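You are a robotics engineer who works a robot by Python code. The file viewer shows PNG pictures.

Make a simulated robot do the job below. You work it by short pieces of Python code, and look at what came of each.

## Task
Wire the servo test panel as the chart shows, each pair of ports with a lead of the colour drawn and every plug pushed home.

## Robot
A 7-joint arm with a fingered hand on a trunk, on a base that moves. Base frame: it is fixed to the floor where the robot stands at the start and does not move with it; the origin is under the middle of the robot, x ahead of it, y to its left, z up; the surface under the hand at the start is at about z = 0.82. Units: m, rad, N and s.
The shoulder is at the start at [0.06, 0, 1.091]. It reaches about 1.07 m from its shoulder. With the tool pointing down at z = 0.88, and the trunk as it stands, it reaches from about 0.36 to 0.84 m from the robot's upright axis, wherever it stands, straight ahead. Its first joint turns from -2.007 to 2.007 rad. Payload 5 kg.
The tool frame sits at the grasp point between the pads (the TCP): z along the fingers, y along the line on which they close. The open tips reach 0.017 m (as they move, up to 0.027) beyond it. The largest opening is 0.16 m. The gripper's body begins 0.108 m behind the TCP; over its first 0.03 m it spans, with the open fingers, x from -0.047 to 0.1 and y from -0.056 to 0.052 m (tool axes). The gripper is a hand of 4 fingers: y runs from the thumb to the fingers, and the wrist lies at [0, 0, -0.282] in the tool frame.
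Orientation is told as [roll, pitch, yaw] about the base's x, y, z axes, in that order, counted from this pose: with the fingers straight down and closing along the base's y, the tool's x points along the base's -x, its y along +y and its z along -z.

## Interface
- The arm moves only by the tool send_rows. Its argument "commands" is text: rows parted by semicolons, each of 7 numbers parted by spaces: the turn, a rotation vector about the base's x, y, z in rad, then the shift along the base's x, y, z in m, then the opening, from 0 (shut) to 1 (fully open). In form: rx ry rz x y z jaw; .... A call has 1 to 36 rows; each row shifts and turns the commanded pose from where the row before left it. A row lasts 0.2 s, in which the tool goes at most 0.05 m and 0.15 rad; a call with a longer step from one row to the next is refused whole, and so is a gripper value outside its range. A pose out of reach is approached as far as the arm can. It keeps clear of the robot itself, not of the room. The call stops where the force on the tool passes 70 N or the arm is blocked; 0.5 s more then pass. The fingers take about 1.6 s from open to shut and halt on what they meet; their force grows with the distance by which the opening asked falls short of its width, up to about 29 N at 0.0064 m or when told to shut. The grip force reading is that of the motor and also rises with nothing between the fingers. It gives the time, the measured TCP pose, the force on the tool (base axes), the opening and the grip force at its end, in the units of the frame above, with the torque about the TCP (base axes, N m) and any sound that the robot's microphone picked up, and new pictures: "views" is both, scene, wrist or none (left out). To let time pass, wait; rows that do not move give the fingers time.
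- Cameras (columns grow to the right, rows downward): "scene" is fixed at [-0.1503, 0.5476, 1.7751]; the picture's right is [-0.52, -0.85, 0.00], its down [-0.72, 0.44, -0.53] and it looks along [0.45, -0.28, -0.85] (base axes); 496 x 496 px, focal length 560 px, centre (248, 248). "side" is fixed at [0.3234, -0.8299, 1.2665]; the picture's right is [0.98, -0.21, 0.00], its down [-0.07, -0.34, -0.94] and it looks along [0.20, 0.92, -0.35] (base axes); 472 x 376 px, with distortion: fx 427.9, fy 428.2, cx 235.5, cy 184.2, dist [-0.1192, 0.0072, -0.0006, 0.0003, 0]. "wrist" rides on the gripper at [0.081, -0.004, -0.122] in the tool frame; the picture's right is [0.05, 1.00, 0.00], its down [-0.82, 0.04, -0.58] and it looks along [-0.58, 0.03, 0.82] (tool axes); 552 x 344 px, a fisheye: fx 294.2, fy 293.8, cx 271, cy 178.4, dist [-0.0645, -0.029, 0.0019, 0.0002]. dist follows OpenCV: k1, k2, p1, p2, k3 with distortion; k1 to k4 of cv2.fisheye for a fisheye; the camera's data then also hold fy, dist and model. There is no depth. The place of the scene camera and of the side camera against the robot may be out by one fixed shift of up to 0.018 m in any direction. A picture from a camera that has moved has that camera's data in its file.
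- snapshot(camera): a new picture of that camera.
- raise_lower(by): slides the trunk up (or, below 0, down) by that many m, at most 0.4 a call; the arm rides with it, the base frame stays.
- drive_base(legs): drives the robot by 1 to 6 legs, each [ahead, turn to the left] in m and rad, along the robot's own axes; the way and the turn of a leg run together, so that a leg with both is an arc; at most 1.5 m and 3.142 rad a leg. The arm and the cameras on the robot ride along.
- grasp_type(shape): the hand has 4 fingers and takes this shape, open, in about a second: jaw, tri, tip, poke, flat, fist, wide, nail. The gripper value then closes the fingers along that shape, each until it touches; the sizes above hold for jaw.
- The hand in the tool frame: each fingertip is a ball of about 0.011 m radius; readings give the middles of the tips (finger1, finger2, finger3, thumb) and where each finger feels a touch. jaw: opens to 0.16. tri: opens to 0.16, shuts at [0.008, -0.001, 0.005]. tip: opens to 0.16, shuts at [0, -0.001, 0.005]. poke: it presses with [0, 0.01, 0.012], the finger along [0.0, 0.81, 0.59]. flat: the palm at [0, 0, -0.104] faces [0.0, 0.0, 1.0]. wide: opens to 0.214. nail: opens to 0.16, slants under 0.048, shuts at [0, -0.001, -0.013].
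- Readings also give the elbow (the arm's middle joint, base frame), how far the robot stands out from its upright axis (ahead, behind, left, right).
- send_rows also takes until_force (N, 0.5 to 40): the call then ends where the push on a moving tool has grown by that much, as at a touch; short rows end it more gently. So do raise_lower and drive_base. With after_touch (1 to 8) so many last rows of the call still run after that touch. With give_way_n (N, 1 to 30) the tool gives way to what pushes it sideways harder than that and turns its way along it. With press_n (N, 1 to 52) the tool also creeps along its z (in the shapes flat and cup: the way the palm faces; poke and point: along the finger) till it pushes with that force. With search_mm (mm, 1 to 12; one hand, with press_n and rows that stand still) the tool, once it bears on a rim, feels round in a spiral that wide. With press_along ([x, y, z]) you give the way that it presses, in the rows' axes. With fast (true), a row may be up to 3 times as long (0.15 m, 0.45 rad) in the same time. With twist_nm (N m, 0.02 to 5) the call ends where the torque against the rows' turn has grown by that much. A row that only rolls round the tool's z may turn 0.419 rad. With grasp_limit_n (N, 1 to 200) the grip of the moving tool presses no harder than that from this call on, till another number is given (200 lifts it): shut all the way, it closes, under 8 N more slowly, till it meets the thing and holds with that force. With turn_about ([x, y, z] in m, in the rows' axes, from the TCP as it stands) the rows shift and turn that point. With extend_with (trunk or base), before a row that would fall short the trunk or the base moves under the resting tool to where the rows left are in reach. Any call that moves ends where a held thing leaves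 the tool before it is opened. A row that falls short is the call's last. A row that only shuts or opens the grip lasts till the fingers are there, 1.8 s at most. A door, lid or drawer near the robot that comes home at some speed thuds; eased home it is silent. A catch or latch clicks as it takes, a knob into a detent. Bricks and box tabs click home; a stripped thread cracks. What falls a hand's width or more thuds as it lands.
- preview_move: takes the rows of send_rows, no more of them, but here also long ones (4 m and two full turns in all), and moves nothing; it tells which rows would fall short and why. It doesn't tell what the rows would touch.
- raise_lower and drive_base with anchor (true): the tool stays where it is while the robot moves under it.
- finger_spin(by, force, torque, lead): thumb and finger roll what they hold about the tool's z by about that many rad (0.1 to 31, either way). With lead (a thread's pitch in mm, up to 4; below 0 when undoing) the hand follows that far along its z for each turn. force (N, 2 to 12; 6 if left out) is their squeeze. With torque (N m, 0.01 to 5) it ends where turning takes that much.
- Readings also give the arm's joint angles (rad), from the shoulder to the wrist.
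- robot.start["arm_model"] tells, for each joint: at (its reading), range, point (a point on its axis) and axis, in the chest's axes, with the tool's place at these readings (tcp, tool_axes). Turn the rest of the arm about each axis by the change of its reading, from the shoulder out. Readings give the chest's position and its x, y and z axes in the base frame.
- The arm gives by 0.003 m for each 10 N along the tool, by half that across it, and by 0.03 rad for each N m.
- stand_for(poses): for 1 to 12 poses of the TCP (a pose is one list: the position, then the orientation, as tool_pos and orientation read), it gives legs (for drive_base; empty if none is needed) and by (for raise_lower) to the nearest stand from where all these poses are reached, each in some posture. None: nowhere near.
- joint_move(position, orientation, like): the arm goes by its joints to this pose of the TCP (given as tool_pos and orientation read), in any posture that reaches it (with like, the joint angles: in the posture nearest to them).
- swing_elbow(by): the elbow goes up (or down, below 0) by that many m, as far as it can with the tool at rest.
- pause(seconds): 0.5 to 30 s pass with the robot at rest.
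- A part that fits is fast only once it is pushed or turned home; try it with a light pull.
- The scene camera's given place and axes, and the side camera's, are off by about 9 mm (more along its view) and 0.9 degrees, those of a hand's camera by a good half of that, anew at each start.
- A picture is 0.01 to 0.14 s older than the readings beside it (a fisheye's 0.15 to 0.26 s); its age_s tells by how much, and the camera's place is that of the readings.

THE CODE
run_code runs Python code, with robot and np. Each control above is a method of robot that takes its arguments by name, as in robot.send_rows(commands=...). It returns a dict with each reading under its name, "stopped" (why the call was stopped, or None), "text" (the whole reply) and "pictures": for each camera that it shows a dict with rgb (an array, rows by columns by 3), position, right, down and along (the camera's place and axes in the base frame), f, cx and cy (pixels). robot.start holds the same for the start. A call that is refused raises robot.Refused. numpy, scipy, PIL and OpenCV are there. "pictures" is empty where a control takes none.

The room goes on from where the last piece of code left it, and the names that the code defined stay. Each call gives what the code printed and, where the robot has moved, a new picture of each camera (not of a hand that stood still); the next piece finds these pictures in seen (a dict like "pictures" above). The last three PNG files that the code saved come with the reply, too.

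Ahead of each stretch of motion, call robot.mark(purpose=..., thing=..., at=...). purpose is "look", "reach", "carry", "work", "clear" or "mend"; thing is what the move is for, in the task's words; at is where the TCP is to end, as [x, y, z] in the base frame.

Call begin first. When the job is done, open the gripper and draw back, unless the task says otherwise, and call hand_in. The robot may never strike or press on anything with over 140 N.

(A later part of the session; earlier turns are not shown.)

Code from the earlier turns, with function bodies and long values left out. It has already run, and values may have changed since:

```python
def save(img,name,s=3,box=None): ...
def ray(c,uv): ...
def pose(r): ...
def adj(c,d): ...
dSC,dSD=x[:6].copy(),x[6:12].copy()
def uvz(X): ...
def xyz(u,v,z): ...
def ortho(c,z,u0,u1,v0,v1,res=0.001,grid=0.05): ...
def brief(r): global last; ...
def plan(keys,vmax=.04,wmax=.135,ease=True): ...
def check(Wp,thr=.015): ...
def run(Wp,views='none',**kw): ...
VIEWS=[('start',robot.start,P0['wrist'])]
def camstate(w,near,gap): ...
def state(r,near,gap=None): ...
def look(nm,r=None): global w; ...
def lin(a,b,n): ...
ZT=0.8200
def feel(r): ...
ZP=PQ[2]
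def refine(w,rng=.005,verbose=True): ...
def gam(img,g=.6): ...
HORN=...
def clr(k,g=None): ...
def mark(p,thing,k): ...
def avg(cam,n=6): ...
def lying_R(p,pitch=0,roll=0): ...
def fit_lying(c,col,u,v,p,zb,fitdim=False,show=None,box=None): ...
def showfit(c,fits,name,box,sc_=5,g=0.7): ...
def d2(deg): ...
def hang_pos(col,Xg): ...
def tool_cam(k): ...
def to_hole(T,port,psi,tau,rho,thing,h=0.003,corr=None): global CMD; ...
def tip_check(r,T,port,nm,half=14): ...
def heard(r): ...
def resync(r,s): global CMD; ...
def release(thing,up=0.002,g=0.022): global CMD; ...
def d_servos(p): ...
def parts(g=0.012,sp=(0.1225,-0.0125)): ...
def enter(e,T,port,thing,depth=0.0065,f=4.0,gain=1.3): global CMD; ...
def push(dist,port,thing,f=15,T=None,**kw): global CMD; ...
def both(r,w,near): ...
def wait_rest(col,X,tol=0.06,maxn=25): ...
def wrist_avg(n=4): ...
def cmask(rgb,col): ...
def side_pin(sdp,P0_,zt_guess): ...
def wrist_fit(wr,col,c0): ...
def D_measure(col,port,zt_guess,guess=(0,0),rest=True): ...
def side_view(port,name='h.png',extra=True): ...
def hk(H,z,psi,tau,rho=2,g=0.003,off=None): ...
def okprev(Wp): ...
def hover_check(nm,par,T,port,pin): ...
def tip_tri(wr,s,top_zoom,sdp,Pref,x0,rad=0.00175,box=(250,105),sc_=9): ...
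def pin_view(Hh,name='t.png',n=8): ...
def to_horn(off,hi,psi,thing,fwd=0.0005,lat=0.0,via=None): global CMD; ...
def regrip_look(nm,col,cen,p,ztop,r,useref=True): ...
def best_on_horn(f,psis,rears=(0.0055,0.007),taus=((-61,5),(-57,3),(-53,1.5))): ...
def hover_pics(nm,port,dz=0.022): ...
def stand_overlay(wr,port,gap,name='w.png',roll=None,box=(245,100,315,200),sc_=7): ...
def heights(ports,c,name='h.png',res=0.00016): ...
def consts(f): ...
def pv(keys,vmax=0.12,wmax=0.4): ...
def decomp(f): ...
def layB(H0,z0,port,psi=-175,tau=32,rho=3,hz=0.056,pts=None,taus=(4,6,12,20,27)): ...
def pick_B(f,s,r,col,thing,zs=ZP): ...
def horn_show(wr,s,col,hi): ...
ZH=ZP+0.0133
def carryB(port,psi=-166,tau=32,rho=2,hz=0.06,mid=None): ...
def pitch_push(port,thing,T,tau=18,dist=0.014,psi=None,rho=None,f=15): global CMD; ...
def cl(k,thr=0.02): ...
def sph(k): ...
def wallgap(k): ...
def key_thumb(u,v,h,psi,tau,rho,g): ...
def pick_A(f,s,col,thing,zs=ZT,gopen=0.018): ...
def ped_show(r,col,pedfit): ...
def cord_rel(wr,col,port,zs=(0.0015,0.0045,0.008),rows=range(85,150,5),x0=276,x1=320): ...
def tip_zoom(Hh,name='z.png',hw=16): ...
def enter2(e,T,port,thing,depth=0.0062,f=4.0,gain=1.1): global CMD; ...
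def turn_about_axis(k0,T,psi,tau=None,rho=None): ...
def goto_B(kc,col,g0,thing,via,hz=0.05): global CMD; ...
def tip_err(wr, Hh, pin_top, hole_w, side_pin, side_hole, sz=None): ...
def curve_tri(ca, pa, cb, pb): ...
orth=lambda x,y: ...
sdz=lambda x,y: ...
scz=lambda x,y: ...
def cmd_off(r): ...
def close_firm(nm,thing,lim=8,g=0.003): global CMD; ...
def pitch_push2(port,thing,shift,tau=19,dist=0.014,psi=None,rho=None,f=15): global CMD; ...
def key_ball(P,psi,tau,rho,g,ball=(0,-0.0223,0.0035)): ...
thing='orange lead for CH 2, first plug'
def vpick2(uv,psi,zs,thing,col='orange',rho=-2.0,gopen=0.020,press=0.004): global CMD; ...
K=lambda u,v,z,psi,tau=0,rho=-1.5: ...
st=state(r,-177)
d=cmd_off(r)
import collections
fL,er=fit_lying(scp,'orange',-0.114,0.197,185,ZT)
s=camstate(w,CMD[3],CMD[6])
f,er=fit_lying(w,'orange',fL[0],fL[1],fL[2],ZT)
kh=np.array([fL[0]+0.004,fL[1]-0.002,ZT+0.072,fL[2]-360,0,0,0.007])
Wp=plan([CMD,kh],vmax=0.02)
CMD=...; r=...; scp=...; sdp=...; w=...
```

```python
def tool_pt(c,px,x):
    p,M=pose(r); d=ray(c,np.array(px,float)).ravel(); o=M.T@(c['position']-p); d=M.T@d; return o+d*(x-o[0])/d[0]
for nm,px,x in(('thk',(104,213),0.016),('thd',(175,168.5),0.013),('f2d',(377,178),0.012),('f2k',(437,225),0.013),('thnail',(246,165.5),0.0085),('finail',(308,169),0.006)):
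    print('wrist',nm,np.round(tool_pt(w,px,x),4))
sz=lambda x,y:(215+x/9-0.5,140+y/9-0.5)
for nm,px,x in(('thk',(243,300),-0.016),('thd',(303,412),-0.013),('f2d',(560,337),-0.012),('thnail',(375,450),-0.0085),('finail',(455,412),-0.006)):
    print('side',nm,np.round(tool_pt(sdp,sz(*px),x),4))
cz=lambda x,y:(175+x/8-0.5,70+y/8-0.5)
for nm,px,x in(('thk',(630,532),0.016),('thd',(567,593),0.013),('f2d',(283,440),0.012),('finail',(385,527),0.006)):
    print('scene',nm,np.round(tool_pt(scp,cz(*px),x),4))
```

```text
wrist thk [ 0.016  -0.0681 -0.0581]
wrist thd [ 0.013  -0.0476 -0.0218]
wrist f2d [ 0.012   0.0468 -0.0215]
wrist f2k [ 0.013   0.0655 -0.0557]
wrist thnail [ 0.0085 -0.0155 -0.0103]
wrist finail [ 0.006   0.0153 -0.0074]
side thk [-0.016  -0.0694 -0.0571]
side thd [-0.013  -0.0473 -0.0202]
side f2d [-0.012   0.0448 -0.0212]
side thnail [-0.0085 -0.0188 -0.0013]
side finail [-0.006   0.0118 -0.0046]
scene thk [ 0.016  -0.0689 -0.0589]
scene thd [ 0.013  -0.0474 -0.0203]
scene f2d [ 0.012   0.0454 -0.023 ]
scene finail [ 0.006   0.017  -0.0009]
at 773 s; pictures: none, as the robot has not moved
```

```python
s=camstate(w,CMD[3],CMD[6]); f,er=fit_lying(w,'orange',fL[0],fL[1],fL[2],ZT); print(f,er,s)
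k1=np.array([-0.1175,0.1982,ZT+0.02,-178,0,0.4,0.020]); k2=k1.copy(); k2[2]=ZT+0.002
mark('reach',thing,k2)
r=run(list(plan([CMD,k1,k2],vmax=0.012)),until_force=4); CMD=k2.copy(); feel(r); print(cmd_off(r))
if not r['stopped']:
    r=run([CMD]*8,press_n=3,views='wrist'); feel(r); d=cmd_off(r); print(d); CMD[:3]+=d
    w=look('nail2',r); save(gam(w['rgb'],0.8),'w.png',5,(200,110,360,240))
```

```text
[ -0.1178   0.1979 183.2427   0.024    0.012 ] 0.07421684907629036 [  -0.1138    0.197     0.8933 -178.4137    0.282     0.3007    0.023 ]
t=776.3 uvz=[-0.1154  0.1981  0.8272] F(uvz)=[ 0.4 -0.9 -0.5] gap=0.0207 gf=0.1 q=[-0.86  0.79  0.19  1.51 -0.45  0.99  0.02] stop=None
['moment: [0.0, 0.01, -0.01]', 'fingertips: [[0.0298, 0.1224, -0.0123], [-0.0003, 0.0208, -0.0118], [-0.0299, 0.1246, -0.0153], [0.0004, -0.0228, -0.0135]]', "joints allow a turn about the tool's z of: [4.363, -3.316]"]
[-0.0003 -0.0002  0.0003]
t=778.0 uvz=[-0.1161  0.1991  0.8211] F(uvz)=[1.6 1.7 2.7] gap=0.0203 gf=0.1 q=[-0.86  0.8   0.19  1.5  -0.45  0.99  0.03] stop=None
['moment: [-0.08, 0.22, 0.06]', 'fingertips: [[0.0298, 0.1224, -0.0123], [-0.0003, 0.0208, -0.0118], [-0.0299, 0.1246, -0.0153], [0.0004, -0.0228, -0.0135]]', 'touch: [-, -, -, [0.0, -0.072, -0.0358]]', "joints allow a turn about the tool's z of: [4.363, -3.316]"]
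[ 0.0004  0.0006 -0.0077]
at 778 s; pictures: scene, wrist, side, w.png
```

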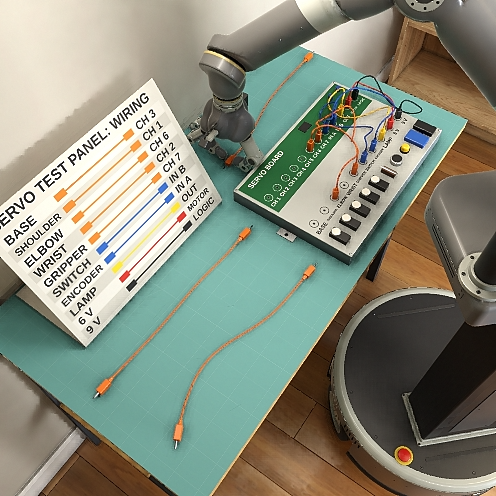

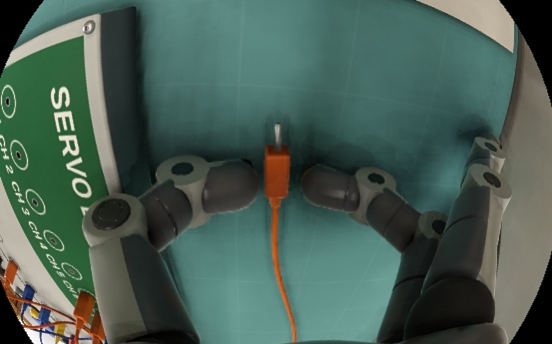

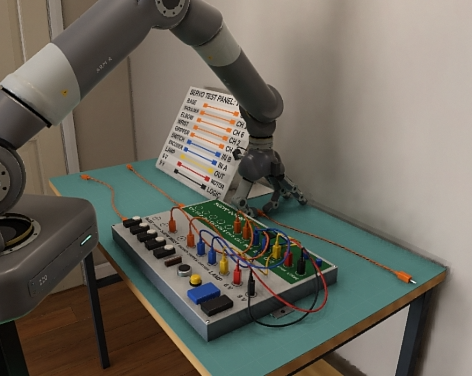

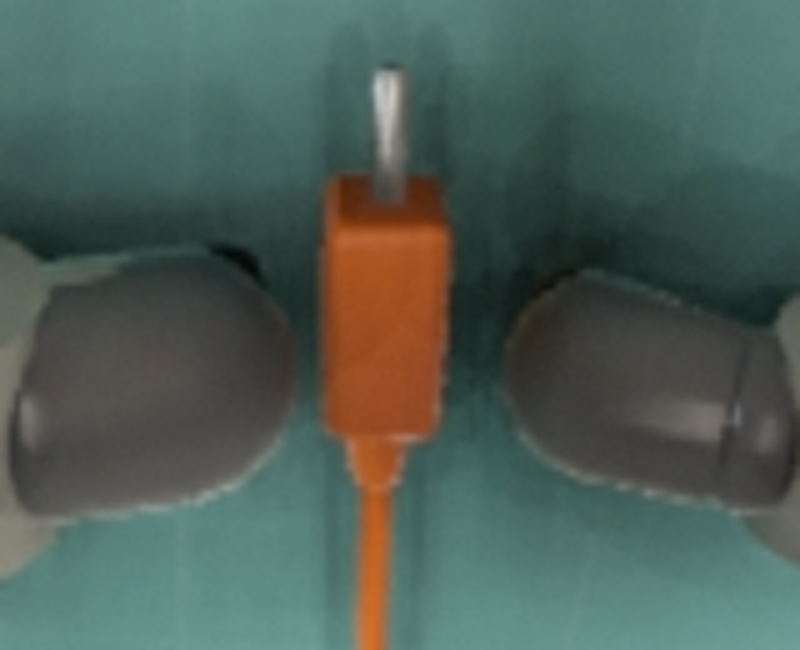

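```python
k=CMD.copy(); k[1]+=0.0015
mark('reach',thing,k)
r=run([CMD,k,k,k,k],press_n=3); CMD=k.copy(); feel(r); d=cmd_off(r); print(d); CMD[:3]+=d
k=CMD.copy(); k[6]=0.0
r=run([CMD,k,k,k,k],press_n=3,grasp_limit_n=5,views='wrist'); CMD=k.copy(); feel(r); d=cmd_off(r); print(d); CMD[:3]+=d
w=look('nail3',r); save(gam(w['rgb'],0.8),'w.png',5,(200,110,360,240)); print(CMD,state(r,CMD[3]))
```

```text
t=779.0 uvz=[-0.1154  0.2002  0.8179] F(uvz)=[ 0.8 -0.4  1.8] gap=0.0206 gf=0.0 q=[-0.86  0.81  0.19  1.5  -0.45  0.98  0.03] stop=None
['moment: [-0.03, 0.02, 0.03]', 'fingertips: [[0.0298, 0.1224, -0.0123], [-0.0003, 0.0208, -0.0118], [-0.0299, 0.1246, -0.0153], [0.0004, -0.0228, -0.0135]]', 'touch: [-, -, -, [0.0001, -0.0235, -0.0004]]', "joints allow a turn about the tool's z of: [4.363, -3.316]"]
[-0.0003 -0.0003 -0.001 ]
t=780.9 uvz=[-0.1164  0.2031  0.8204] F(uvz)=[-0.9  3.   4.5] gap=0.0089 gf=4.8 q=[-0.86  0.8   0.19  1.51 -0.44  0.95  0.04] stop=None
['moment: [0.22, -0.5, 0.04]', 'fingertips: [[0.03, 0.113, -0.0047], [-0.0002, 0.0142, -0.012], [-0.03, 0.1121, -0.0052], [-0.0001, -0.0187, -0.0146]]', 'touch: [[0.03, 0.1126, 0.0035], [0.0005, 0.0048, -0.0117], [-0.0302, 0.1118, 0.004], [0.0002, -0.0071, -0.0144]]', "joints allow a turn about the tool's z of: [4.363, -3.316]"]
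[-0.      0.0003 -0.0011]
[  -0.1175    0.2003    0.8122 -178.        0.        0.4       0.    ] [  -0.1176    0.2034    0.8154 -178.2225   -0.0573    1.8335    0.0089]
at 781 s; pictures: scene, wrist, side, w.png
```

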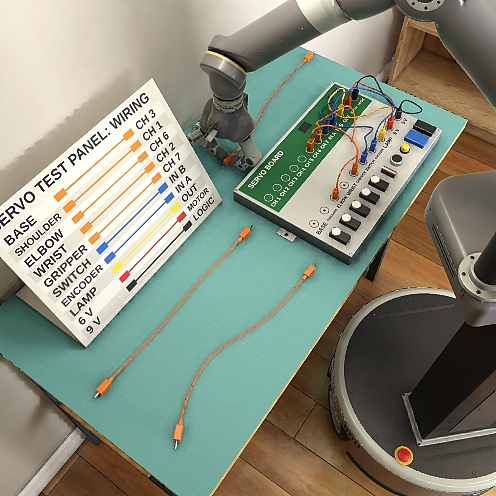

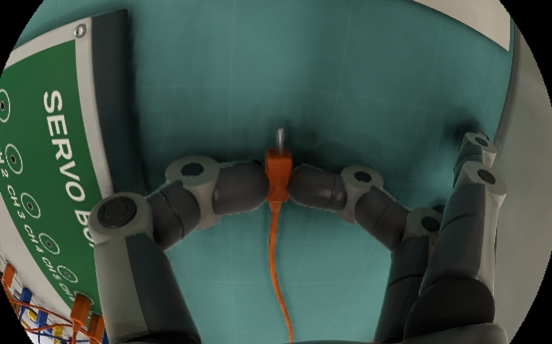

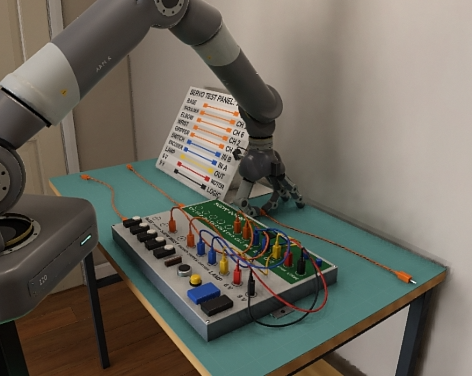

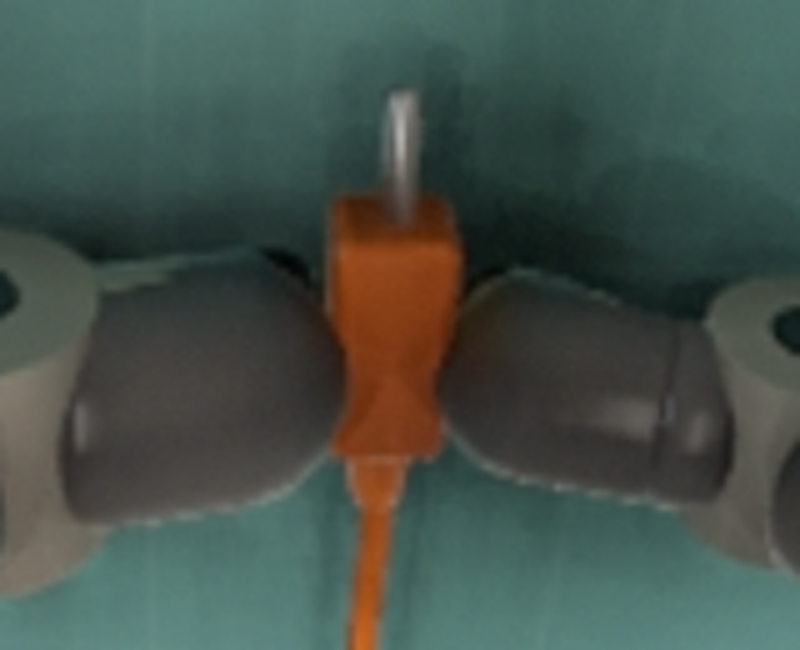

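```python
g=CMD[6]; K=lambda u,v,z,psi,tau=0,rho=5:np.array([u,v,z,psi,tau,rho,g])
psi=-99; cen=HORN[0][:2]+0.002*d2(psi)
k3=K(cen[0],cen[1],ZH+0.004-0.0065,psi,0,2)
k1=CMD.copy(); k1[2]+=0.010; k1[1]+=0.0015; k2=k1.copy(); k2[2]+=0.016; k2[5]=2
ks=[k2,K(-0.114,0.195,ZP+0.002,-175,-3,4),K(-0.112,0.16,ZP+0.008,-166,-3),K(-0.114,0.105,ZP+0.008,-153,-2),K(-0.134,0.04,ZP+0.008,-139),K(-0.168,-0.028,ZP+0.009,-123),K(-0.176,-0.076,ZP+0.0112,-109,0,4),k3]
Wp=list(lin(CMD,k1,2))+list(lin(k1,k2,2))[1:]
if okprev(Wp+list(plan(ks,vmax=0.014,wmax=0.1))[1:]):
    mark('carry',thing,k3)
    r=run(Wp,views='wrist'); CMD=k2.copy(); feel(r)
    if not r['stopped'] and r['grasp_force']>3:
        Wp=plan(ks,vmax=0.014,wmax=0.1); check(Wp,0.012)
        r=run(list(Wp)+[k3],views='wrist'); CMD=k3.copy(); feel(r)
    w=look('nail4',r); save(gam(w['rgb'],0.8),'w.png',5,(200,90,360,240)); print(CMD,state(r,CMD[3]))
```

```text
every row is in reach
t=782.2 uvz=[-0.1146  0.1989  0.8431] F(uvz)=[0.2 0.  0.1] gap=0.0082 gf=5.1 q=[-0.86  0.76  0.19  1.52 -0.45  0.99  0.03] stop=None
['moment: [0.01, 0.02, -0.03]', 'fingertips: [[0.0307, 0.102, 0.0014], [0.0001, 0.0128, -0.0116], [-0.0305, 0.0995, 0.0021], [-0.0001, -0.0187, -0.0146]]', 'touch: [-, [0.0005, 0.005, -0.012], -, [0.0, -0.0077, -0.0145]]', "joints allow a turn about the tool's z of: [4.363, -3.316]"]
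rows 26 tight: {'fing/table': (9, 0), 'fing/panel': (-1, 9), 'fing/servos': (-6, 25), 'thumb/table': (7, 0), 'thumb/panel': (-4, 6), 'thumb/servos': (-4, 24), 'thd/servos': (10, 24), 'sp1/panel': (7, 12), 'sp3/panel': (7, 14)}
t=787.7 uvz=[-0.1762 -0.1103  0.8728] F(uvz)=[ 0.5 -0.2  0.7] gap=0.0081 gf=4.7 q=[-0.62  0.22  0.72  2.41 -0.39  0.63 -0.84] stop=None
['moment: [-0.02, -0.05, 0.03]', 'fingertips: [[0.0307, 0.102, 0.0014], [0.0001, 0.0128, -0.0116], [-0.0305, 0.0995, 0.0021], [-0.0001, -0.0187, -0.0146]]', 'touch: [-, [0.0002, 0.005, -0.0123], -, [0.0003, -0.0064, -0.014]]', "joints allow a turn about the tool's z of: [4.189, -2.618]"]
[ -0.1764  -0.1112   0.8673 -99.       0.       2.       0.    ] [ -0.1768  -0.1114   0.8678 -99.1986   0.2867   2.2345   0.0081]
at 788 s; pictures: scene, wrist, side, w.png
```

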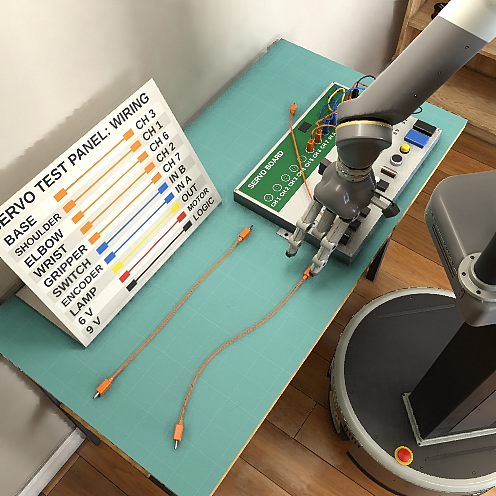

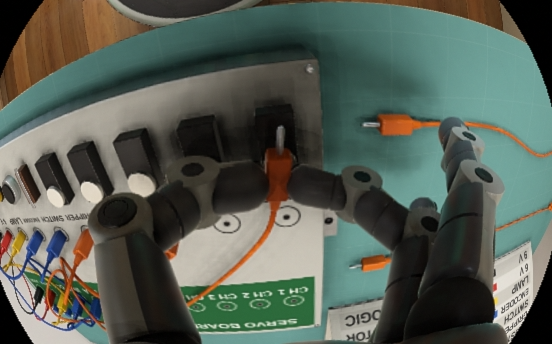

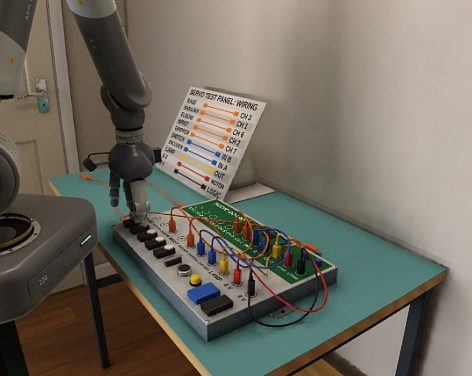

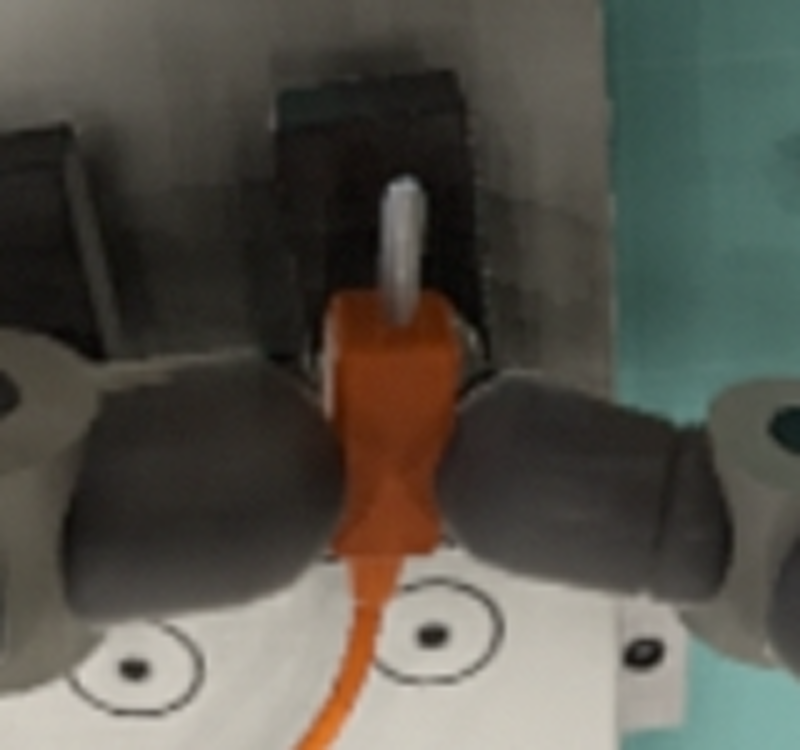

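```python
wr,ob=refine(w); s=camstate(wr,CMD[3],CMD[6]); print(s)
fc,er=fit_lying(wr,'orange',s[0],s[1],s[3],s[2]+0.0065); print(fc,er,(fc[:2]-HORN[0][:2])*1000,'bottom above horn',(s[2]+0.0065-ZH)*1000)
showfit(wr,[[xyz(fc[0],fc[1],s[2]+0.0065+0.006),lying_R(fc[2])]],'w.png',(210,100,350,235),5)
save(ortho(wr,ZP+0.004,-0.26,0.02,-0.16,0.14,0.0004,grid=0.02),'o.png',1)
scp=adj(avg('scene',4),dSC); save(ortho(scp,ZP+0.003,-0.3,0.2,-0.16,0.3,0.0006),'s.png',1)
```

```text
rings ['CH1', 'CH2', 'CH3', 'CH4', 'BASE', 'SHOULDER', 'SWITCH'] d [ 1.7  0.5  2.5 -0.  10.6 -8.5] rms 0.13
[ -0.1762  -0.1104   0.8691 -99.6907  -0.2933   2.3092   0.    ]
[ -0.175   -0.1124 -98.6752   0.024    0.012 ] 0.23887889758170772 [ 1.0339 -3.1577] bottom above horn 5.8688866816162255
at 788 s; pictures: w.png, o.png, s.png
```

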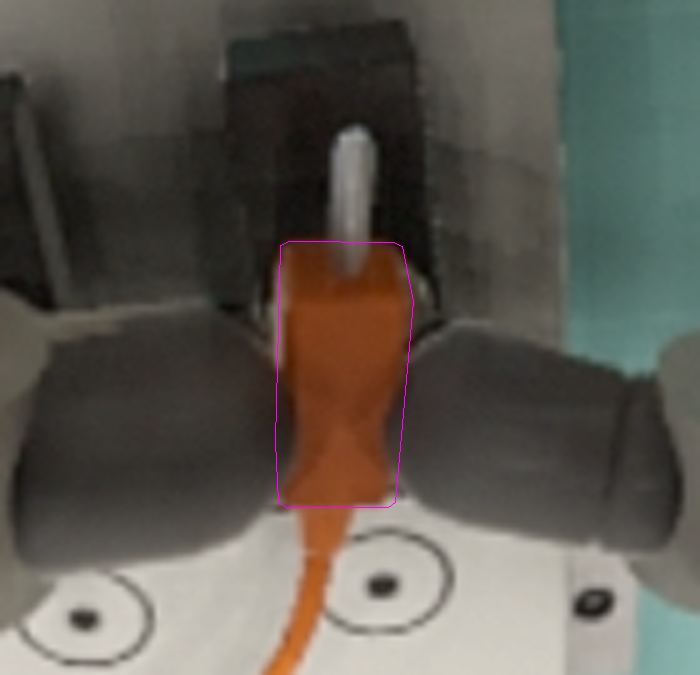

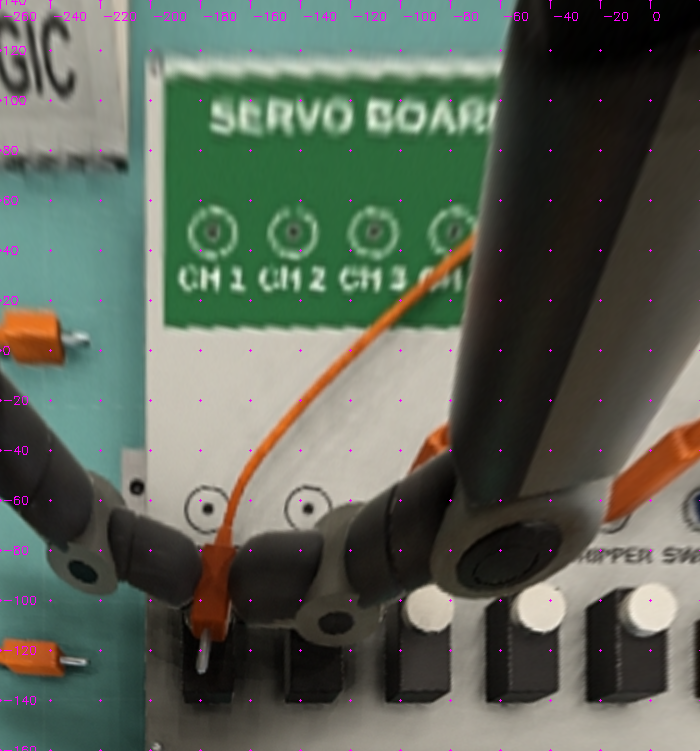

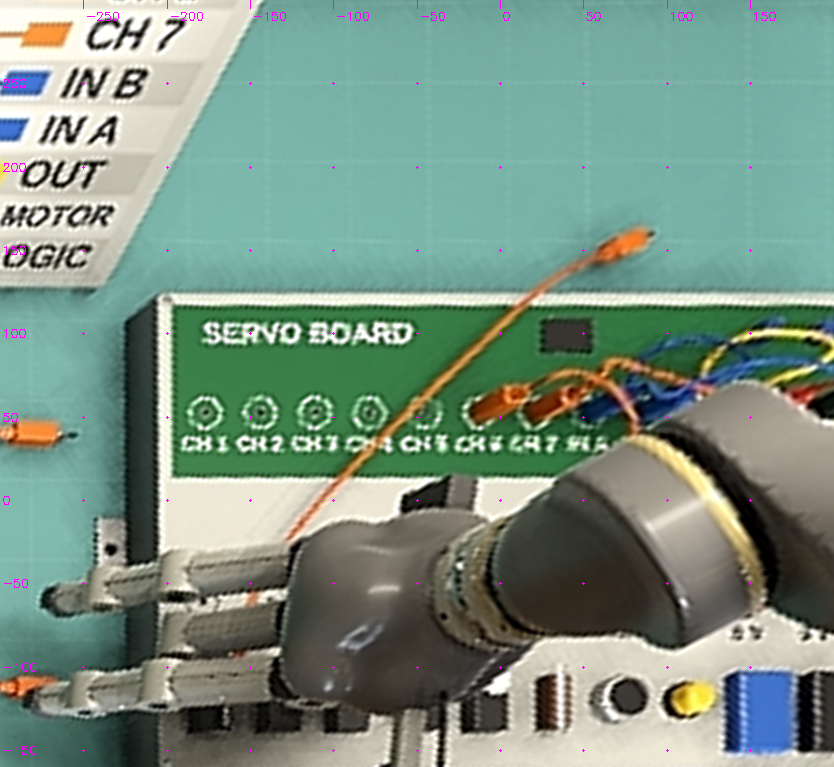

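```python
k0=CMD.copy(); k1=k0.copy(); k1[:2]+=0.014*d2(-140); k1[5]=0.5
k2=k0.copy(); k2[:2]+=np.array([-0.0005,0.002]); k2[2]-=0.002; k2[5]=-0.5; k2[3]=-101
k3=k2.copy(); k3[2]=ZH-0.0065-0.0025
mark('carry',thing,k3)
r=run([k0,(k0+k1)/2,k1,k1,(k1+k2)/2,k2,k2]); CMD=k2.copy()
r=run(list(lin(k2,k3,4))+[k3],until_force=3); CMD=k3.copy(); feel(r); d=cmd_off(r); print(d)
if r['stopped']: CMD[2]+=d[2]
w=look('nail5'); wr,ob=refine(w); s=camstate(wr,CMD[3],CMD[6]); print(s,CMD)
fc,er=fit_lying(wr,'orange',s[0],s[1],s[3],ZH); print(fc,er,(fc[:2]-HORN[0][:2])*1000)
showfit(wr,[[xyz(fc[0],fc[1],ZH+0.006),lying_R(fc[2])]],'w.png',(170,100,350,320),4)
```

```text
t=789.1 uvz=[-0.1776 -0.1087  0.8691] F(uvz)=[ 1.1 -0.7 -0.6] gap=0.0081 gf=4.7 q=[-0.69  0.25  0.68  2.38 -0.47  0.68 -0.74] stop=None
t=790.5 uvz=[-0.1756 -0.1091  0.8695] F(uvz)=[-0.5 -0.1  0.6] gap=0.0086 gf=5.1 q=[-0.69  0.25  0.68  2.39 -0.48  0.68 -0.74] stop=stopped in row 4: the force on the tool changed by as much as was asked; the commanded pose now lies on the row's line, as far along as the tool got
['moment: [0.04, -0.01, 0.03]', 'fingertips: [[0.0307, 0.102, 0.0014], [0.0001, 0.0128, -0.0116], [-0.0305, 0.0995, 0.0021], [-0.0001, -0.0187, -0.0146]]', 'touch: [-, [-0.0005, 0.0042, -0.0129], -, [0.0001, -0.0072, -0.014]]', "joints allow a turn about the tool's z of: [4.014, -2.793]"]
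[-0.0003  0.0002  0.003 ]
rings ['CH1', 'CH2', 'CH3', 'CH4', 'BASE', 'SHOULDER', 'SWITCH', 'ENCODER'] d [ 0.4 -0.2  0.3 -0.7  4.5 -2.2] rms 0.06
[  -0.1761   -0.1088    0.8653 -101.2047   -0.0104   -0.3531    0.    ] [  -0.1769   -0.1092    0.8638 -101.        0.       -0.5       0.    ]
[  -0.1752   -0.1091 -100.4475    0.024     0.012 ] 0.21334146744399923 [0.8299 0.0698]
at 790 s; pictures: scene, wrist, side, w.png
```

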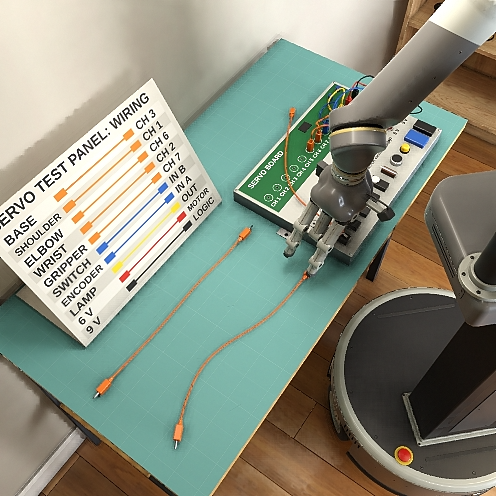

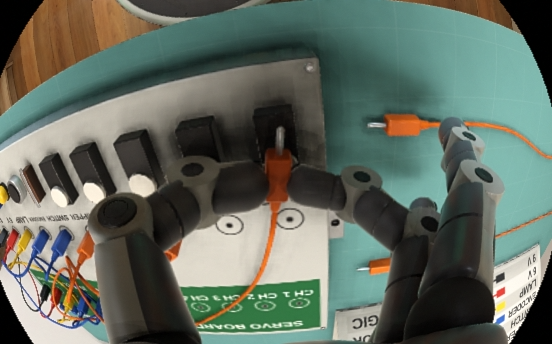

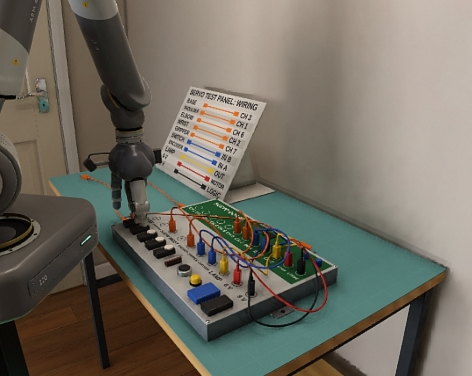

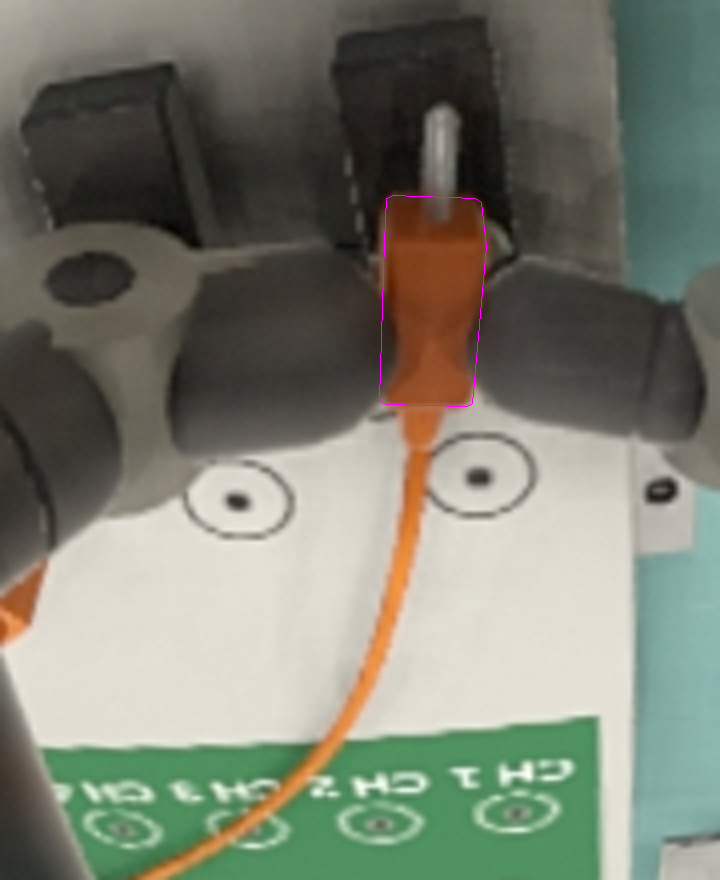

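```python
k=CMD.copy(); k[6]=0.017
mark('clear',thing,k)
r=run([CMD,k,k],views='wrist'); CMD=k.copy(); feel(r)
w=look('nail6',r); wr,ob=refine(w); s=camstate(wr,CMD[3],CMD[6])
fc,er=fit_lying(wr,'orange',s[0],s[1],s[3],ZH); print(fc,er,(fc[:2]-HORN[0][:2])*1000)
showfit(wr,[[xyz(fc[0],fc[1],ZH+0.006),lying_R(fc[2])]],'w.png',(200,100,350,260),5)
```

```text
t=792.0 uvz=[-0.1756 -0.109   0.8691] F(uvz)=[-0.5  0.9 -0.2] gap=0.0163 gf=0.1 q=[-0.7   0.25  0.68  2.39 -0.48  0.68 -0.74] stop=None
['moment: [0.02, -0.03, 0.01]', 'fingertips: [[0.03, 0.1164, -0.0072], [-0.0008, 0.0185, -0.0112], [-0.0293, 0.1148, -0.0067], [0.0001, -0.0212, -0.0144]]', "joints allow a turn about the tool's z of: [4.014, -2.793]"]
rings ['CH1', 'CH2', 'CH3', 'CH4', 'BASE', 'SHOULDER', 'SWITCH'] d [ 0.5 -0.3  0.3 -0.6  4.5 -1.5] rms 0.07
[  -0.1749   -0.1086 -101.1362    0.024     0.012 ] 0.15240429439653333 [1.1457 0.6133]
at 792 s; pictures: scene, wrist, side, w.png
```

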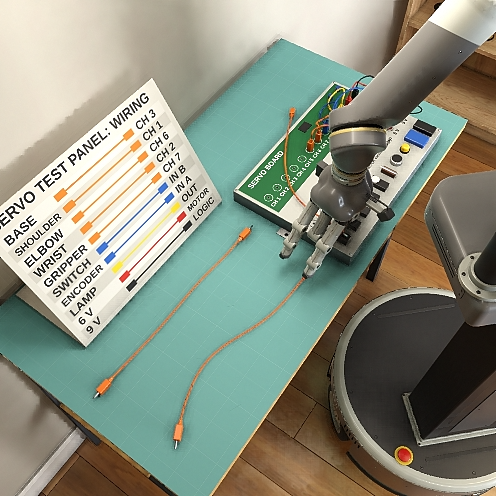

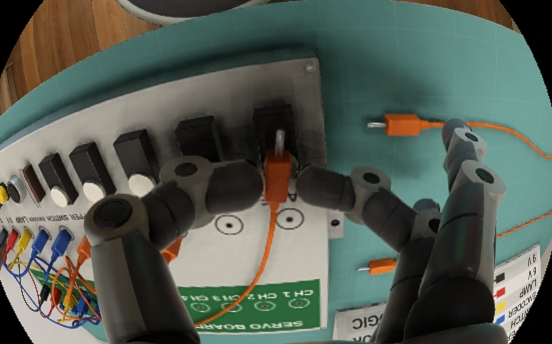

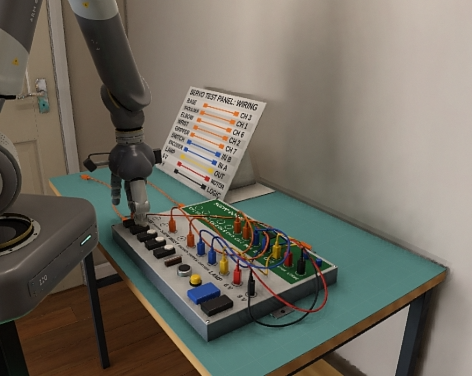

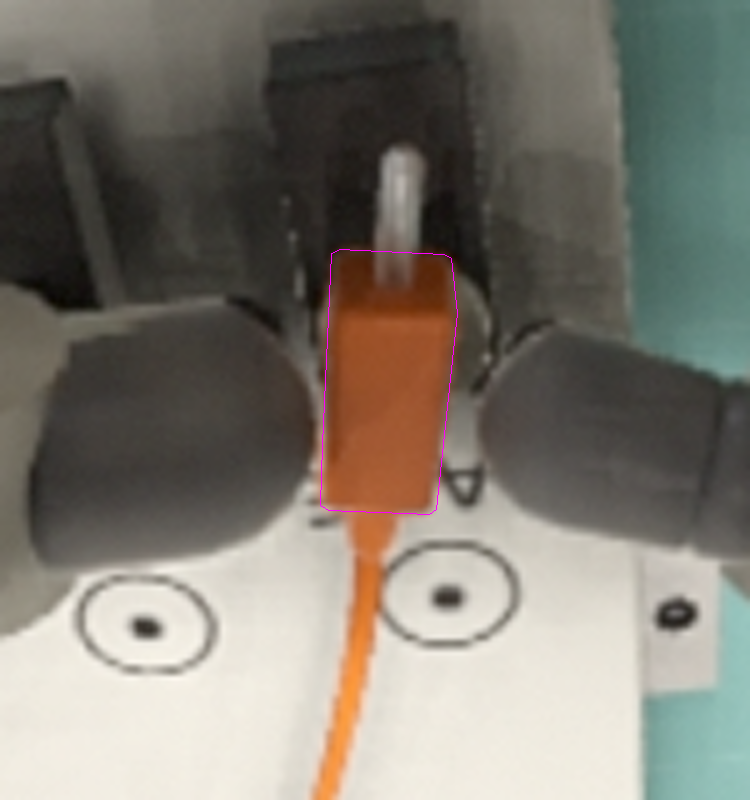

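```python
k1=CMD.copy(); k1[2]+=0.016; k1[0]+=0.001; k2=k1.copy(); k2[2]=ZH+0.036; k2[4]=-12; k2[1]+=0.004
r=run(list(plan([CMD,k1,k2],vmax=0.016))); CMD=k2.copy()
r=robot.grasp_type(shape='tip'); brief(r); CMD[6]=0.16
cen=fc[:2].copy(); psi=-99
uv=cen-(0.012-0.0060)*d2(-101)
k5=np.array([uv[0]-0.0003,uv[1]-0.001,ZH+0.0068,psi,-58,3,0.0175]); print(cl(k5,0.008),clr(k5))
k3=k5.copy(); k3[2]=ZH+0.034; k3[4]=-40; k3[5]=2; k3[6]=0.03
k3b=k3.copy(); k3b[6]=0.0175
k4=k5.copy(); k4[2]+=0.010; k4[4]=-55
Wp=list(lin(CMD,k3,5))+list(plan([k3b,k4],vmax=0.012,wmax=0.1))
if okprev(Wp+[k5]):
    mark('reach',thing,k5)
    r=run(Wp+[k4],views='wrist'); CMD=k4.copy(); feel(r)
    fr=regrip_look('rg','orange',cen,-101,ZH,r); print(fr[1],CMD,(fr[0][:2]-HORN[0][:2])*1000)
```

```text
t=793.5 uvz=[-0.1753 -0.1037  0.9109] F(uvz)=[-0.9  0.1 -0.4] gap=0.0164 gf=0.1 q=[-0.56  0.28  0.73  2.22 -0.35  1.02 -1.1 ] stop=None
t=794.4 uvz=[-0.1755 -0.1036  0.9108] F(uvz)=[0.4 0.5 0.2] gap=0.1597 gf=0.0 q=[-0.56  0.28  0.73  2.22 -0.35  1.02 -1.1 ] stop=None
{'fing/servos': 0, 'thumb/panel': 8, 'thumb/servos': 2, 'thk/ELBOW': -3} {'th': (-1.7, 3), 'fi': (-0.6, 0), 'nail': (3.0, 0), 'sp': (-1.2, 0)}
every row is in reach
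t=798.8 uvz=[-0.1735 -0.0991  0.8883] F(uvz)=[-0.2 -0.3 -1. ] gap=0.0175 gf=0.0 q=[-0.54  0.88  0.65  1.76 -0.54  1.77 -1.57] stop=None
['moment: [0.02, 0.0, -0.02]', 'fingertips: [[0.0304, 0.1247, -0.0154], [-0.0002, 0.0193, 0.0063], [-0.0304, 0.1248, -0.015], [0.0005, -0.0225, 0.0041]]', "joints allow a turn about the tool's z of: [6.283, -1.92]"]
rings ['BASE', 'SHOULDER', 'WRIST'] d [ 3.3 -0.9 -0.4 -0.3 -0.6 -0.6] rms 0.05
plug [  -0.1754   -0.1107 -101.7266] rms 0.15 from rear 3.0 left 0.3 above axis 11.4 relyaw -2.7
[ -0.1738  -0.1019   0.8879 -99.3863 -54.6101   2.9013   0.0175] [ -0.1741  -0.1037   0.8866 -99.     -55.       3.       0.0175] [ 0.6432 -1.5112]
at 799 s; pictures: scene, wrist, side, w.png
```

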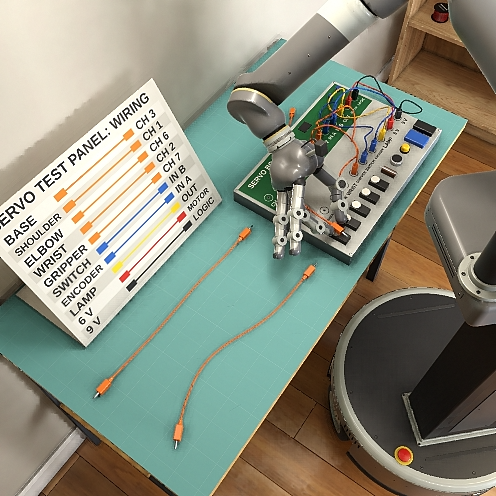

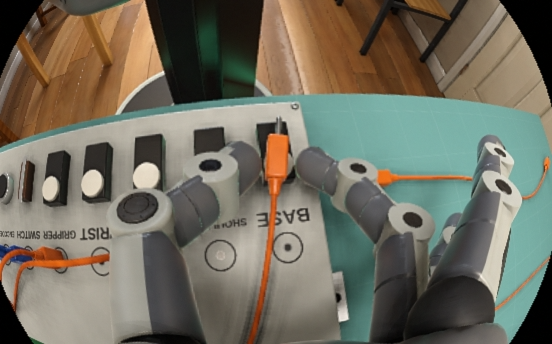

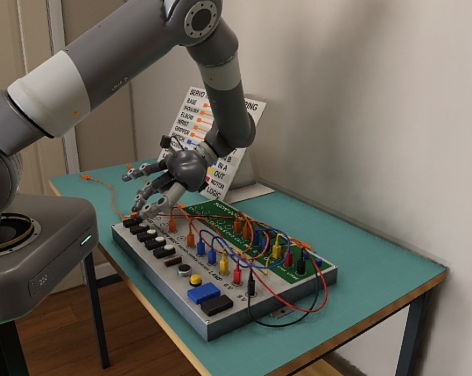

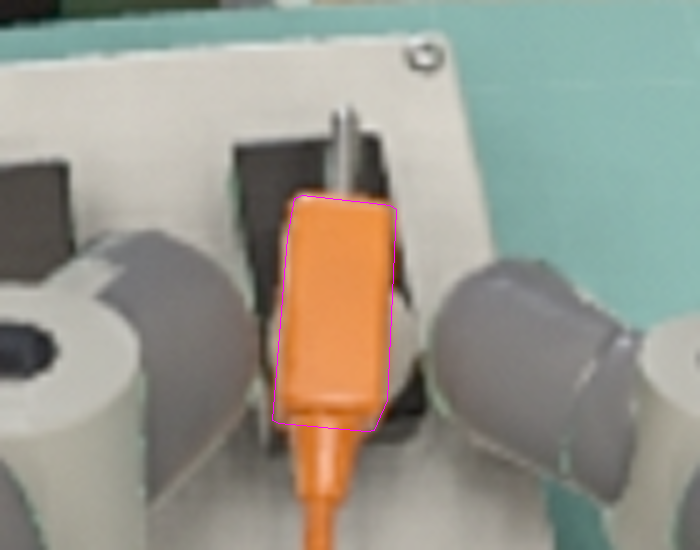

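```python
k5=CMD.copy(); k5[:2]+=0.003*d2(-101)+0.0002*d2(-9); k5[2]=ZH+0.0068; k5[3]=-96; k5[4]=-57; k5[5]=2; k5[6]=0.0142
km=k5.copy(); km[2]+=0.005
print(cl(k5,0.008),clr(k5))
mark('reach',thing,k5)
r=run([CMD,km,k5,k5,k5],views='wrist'); CMD=k5.copy(); feel(r)
fr=regrip_look('rg','orange',cen,-101,ZH,r); print(fr[1],CMD,(fr[0][:2]-HORN[0][:2])*1000)
```

```text
{'fing/servos': 0, 'thumb/servos': 2, 'thk/ELBOW': 1} {'th': (-0.6, 3), 'fi': (-1.9, 0), 'nail': (3.4, 0), 'sp': (-2.8, 0)}
t=800.0 uvz=[-0.1739 -0.1022  0.8777] F(uvz)=[-2.1  0.4  2.4] gap=0.0156 gf=4.9 q=[-0.58  0.94  0.64  1.71 -0.6   1.84 -1.59] stop=None
['moment: [0.04, 0.06, 0.0]', 'fingertips: [[0.0302, 0.1096, -0.0023], [-0.0002, 0.0157, 0.0053], [-0.0306, 0.1084, -0.0032], [0.0002, -0.017, 0.0033]]', 'touch: [-, [-0.0044, 0.0082, 0.0082], -, [-0.0013, -0.006, 0.004]]', "joints allow a turn about the tool's z of: [6.283, -1.745]"]
rings ['BASE', 'SHOULDER', 'WRIST', 'GRIPPER'] d [ 0.8 -1.5  0.3 -0.5 -0.4 -2.7] rms 0.10
plug [ -0.1771  -0.1103 -98.375 ] rms 0.13 from rear 7.3 left -1.5 above axis 1.3 relyaw -2.4
[ -0.175   -0.1058   0.878  -96.5825 -57.0894   1.9249   0.0142] [ -0.1744  -0.1067   0.8766 -96.     -57.       2.       0.0142] [-1.069  -1.0575]
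at 800 s; pictures: scene, wrist, side, w.png
```

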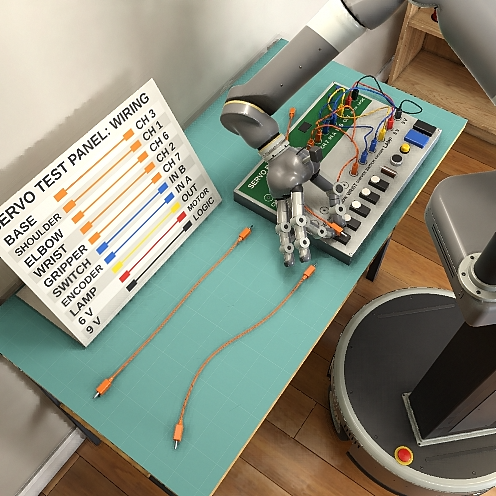

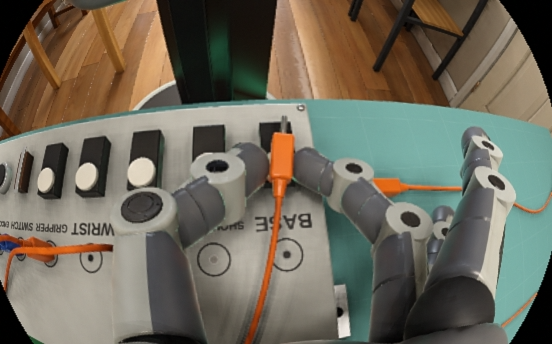

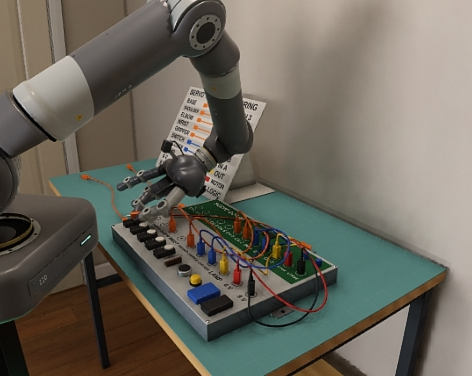

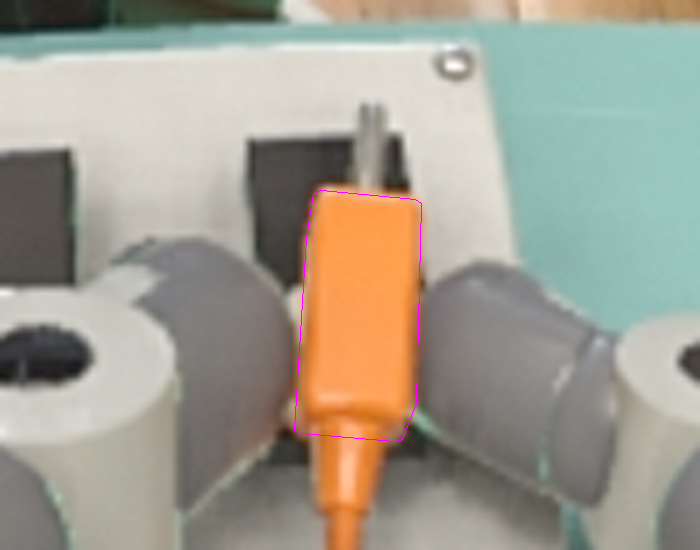

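```python
k=CMD.copy(); k[6]=0.0; k1=k.copy(); k1[2]+=0.002; k2=k1.copy(); k2[2]+=0.003
mark('reach',thing,k)
r=run([CMD,k,k,k1,k2,k2],grasp_limit_n=8,views='wrist'); CMD=k2.copy(); feel(r)
w=look('cf',r); save(gam(w['rgb'],0.8),'w2.png',5,(210,95,350,205))
scp=adj(avg('scene',4),dSC); fR,er=fit_lying(scp,'orange',0.04,0.16,25,ZT); print(fR,er)
g=0.0; K=lambda u,v,z,psi,tau,rho=2:np.array([u,v,z,psi,tau,rho,g])
H0=np.array([-0.151,-0.079])
ks=[CMD.copy(),K(-0.173,-0.10,ZP+0.05,-97,-55),K(-0.155,-0.065,0.99,-108,-42),K(-0.11,0.005,1.095,-124,-22),K(-0.055,0.075,1.185,-138,-4),K(-0.025,0.11,1.25,-145,3),
    hk((-0.045,0.125),1.275,-155,3,g=g),hk((-0.125,0.04),1.272,-168,4,g=g),hk(H0,1.252,-178,4,g=g)]
Wp=plan(ks,vmax=0.024,wmax=0.12); check(Wp); print(min(wallgap(k) for k in Wp)); ok=okprev(Wp)
```

```text
t=801.5 uvz=[-0.1734 -0.1034  0.883 ] F(uvz)=[ 0.1  0.2 -0.3] gap=0.0118 gf=3.6 q=[-0.58  0.92  0.65  1.72 -0.6   1.84 -1.59] stop=None
['moment: [-0.03, -0.03, -0.02]', 'fingertips: [[0.0299, 0.1011, 0.0008], [-0.0002, 0.0138, 0.005], [-0.0302, 0.1009, 0.0022], [0.0002, -0.017, 0.0033]]', 'touch: [-, [0.0001, 0.0064, 0.0051], -, [-0.0012, -0.0057, 0.0023]]', "joints allow a turn about the tool's z of: [6.283, -1.745]"]
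[  0.0192   0.1394 -51.3863   0.024    0.012 ] 0.3636871480542394
rows 34 tight: {'fing/panel': (14, 0), 'fing/servos': (4, 0), 'thumb/panel': (13, 0), 'thumb/servos': (5, 0), 'thd/servos': (14, 0), 'thk/ELBOW': (6, 0)}
(np.float64(131.0), 'sp3')
every row is in reach
at 801 s; pictures: scene, wrist, side, w2.png
```

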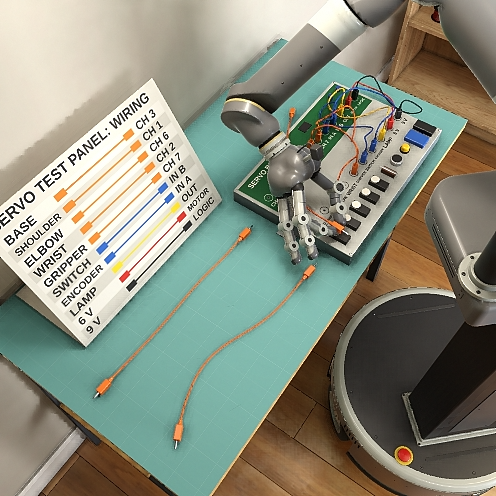

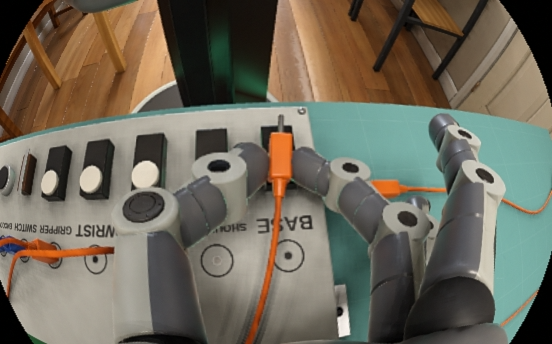

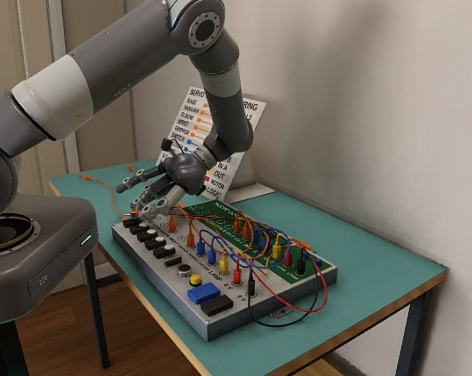

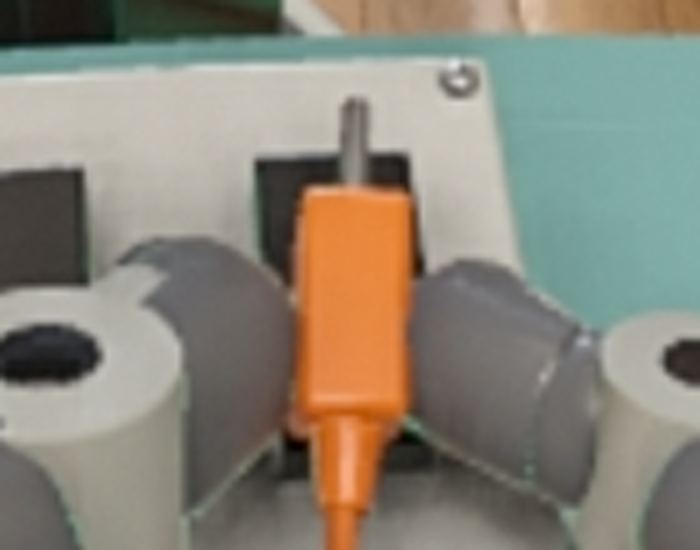

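```python
mark('carry',thing,ks[-1])
r=run(list(Wp)); CMD=ks[-1].copy(); feel(r); print([l for l in r['text'].split('\n') if 'out of reach' in l])
if not r['stopped']:
    r=robot.pause(seconds=4); brief(r)
    print([np.round(hang_pos('orange',xyz(H0[0],H0[1],0.905)),4) for i in range(2)])
    w=look('hang'); save(gam(w['rgb'],0.8),'w2.png',5,(210,95,350,205))
```

```text
t=808.8 uvz=[-0.1973 -0.0806  1.2573] F(uvz)=[ 0.4 -0.6  0.2] gap=0.0089 gf=3.3 q=[-0.68 -0.13  0.63  1.63 -0.65  1.97 -0.17] stop=None
['moment: [0.02, -0.01, -0.02]', 'fingertips: [[0.0296, 0.1055, -0.0015], [0.0, 0.0138, 0.0057], [-0.0305, 0.1064, -0.0008], [-0.0003, -0.0164, 0.0032]]', 'touch: [-, [0.0003, 0.0062, 0.0063], -, [-0.0008, -0.0061, 0.0034]]', "joints allow a turn about the tool's z of: [3.142, -2.793]"]
[]
t=812.8 uvz=[-0.1983 -0.0823  1.2565] F(uvz)=[ 0.5 -0.1 -0.5] gap=0.0089 gf=3.7 q=[-0.68 -0.13  0.63  1.63 -0.65  1.97 -0.17] stop=None
[array([-0.1372, -0.0774,  0.9073]), array([-0.138 , -0.0779,  0.9077])]
at 813 s; pictures: scene, wrist, side, w2.png
```

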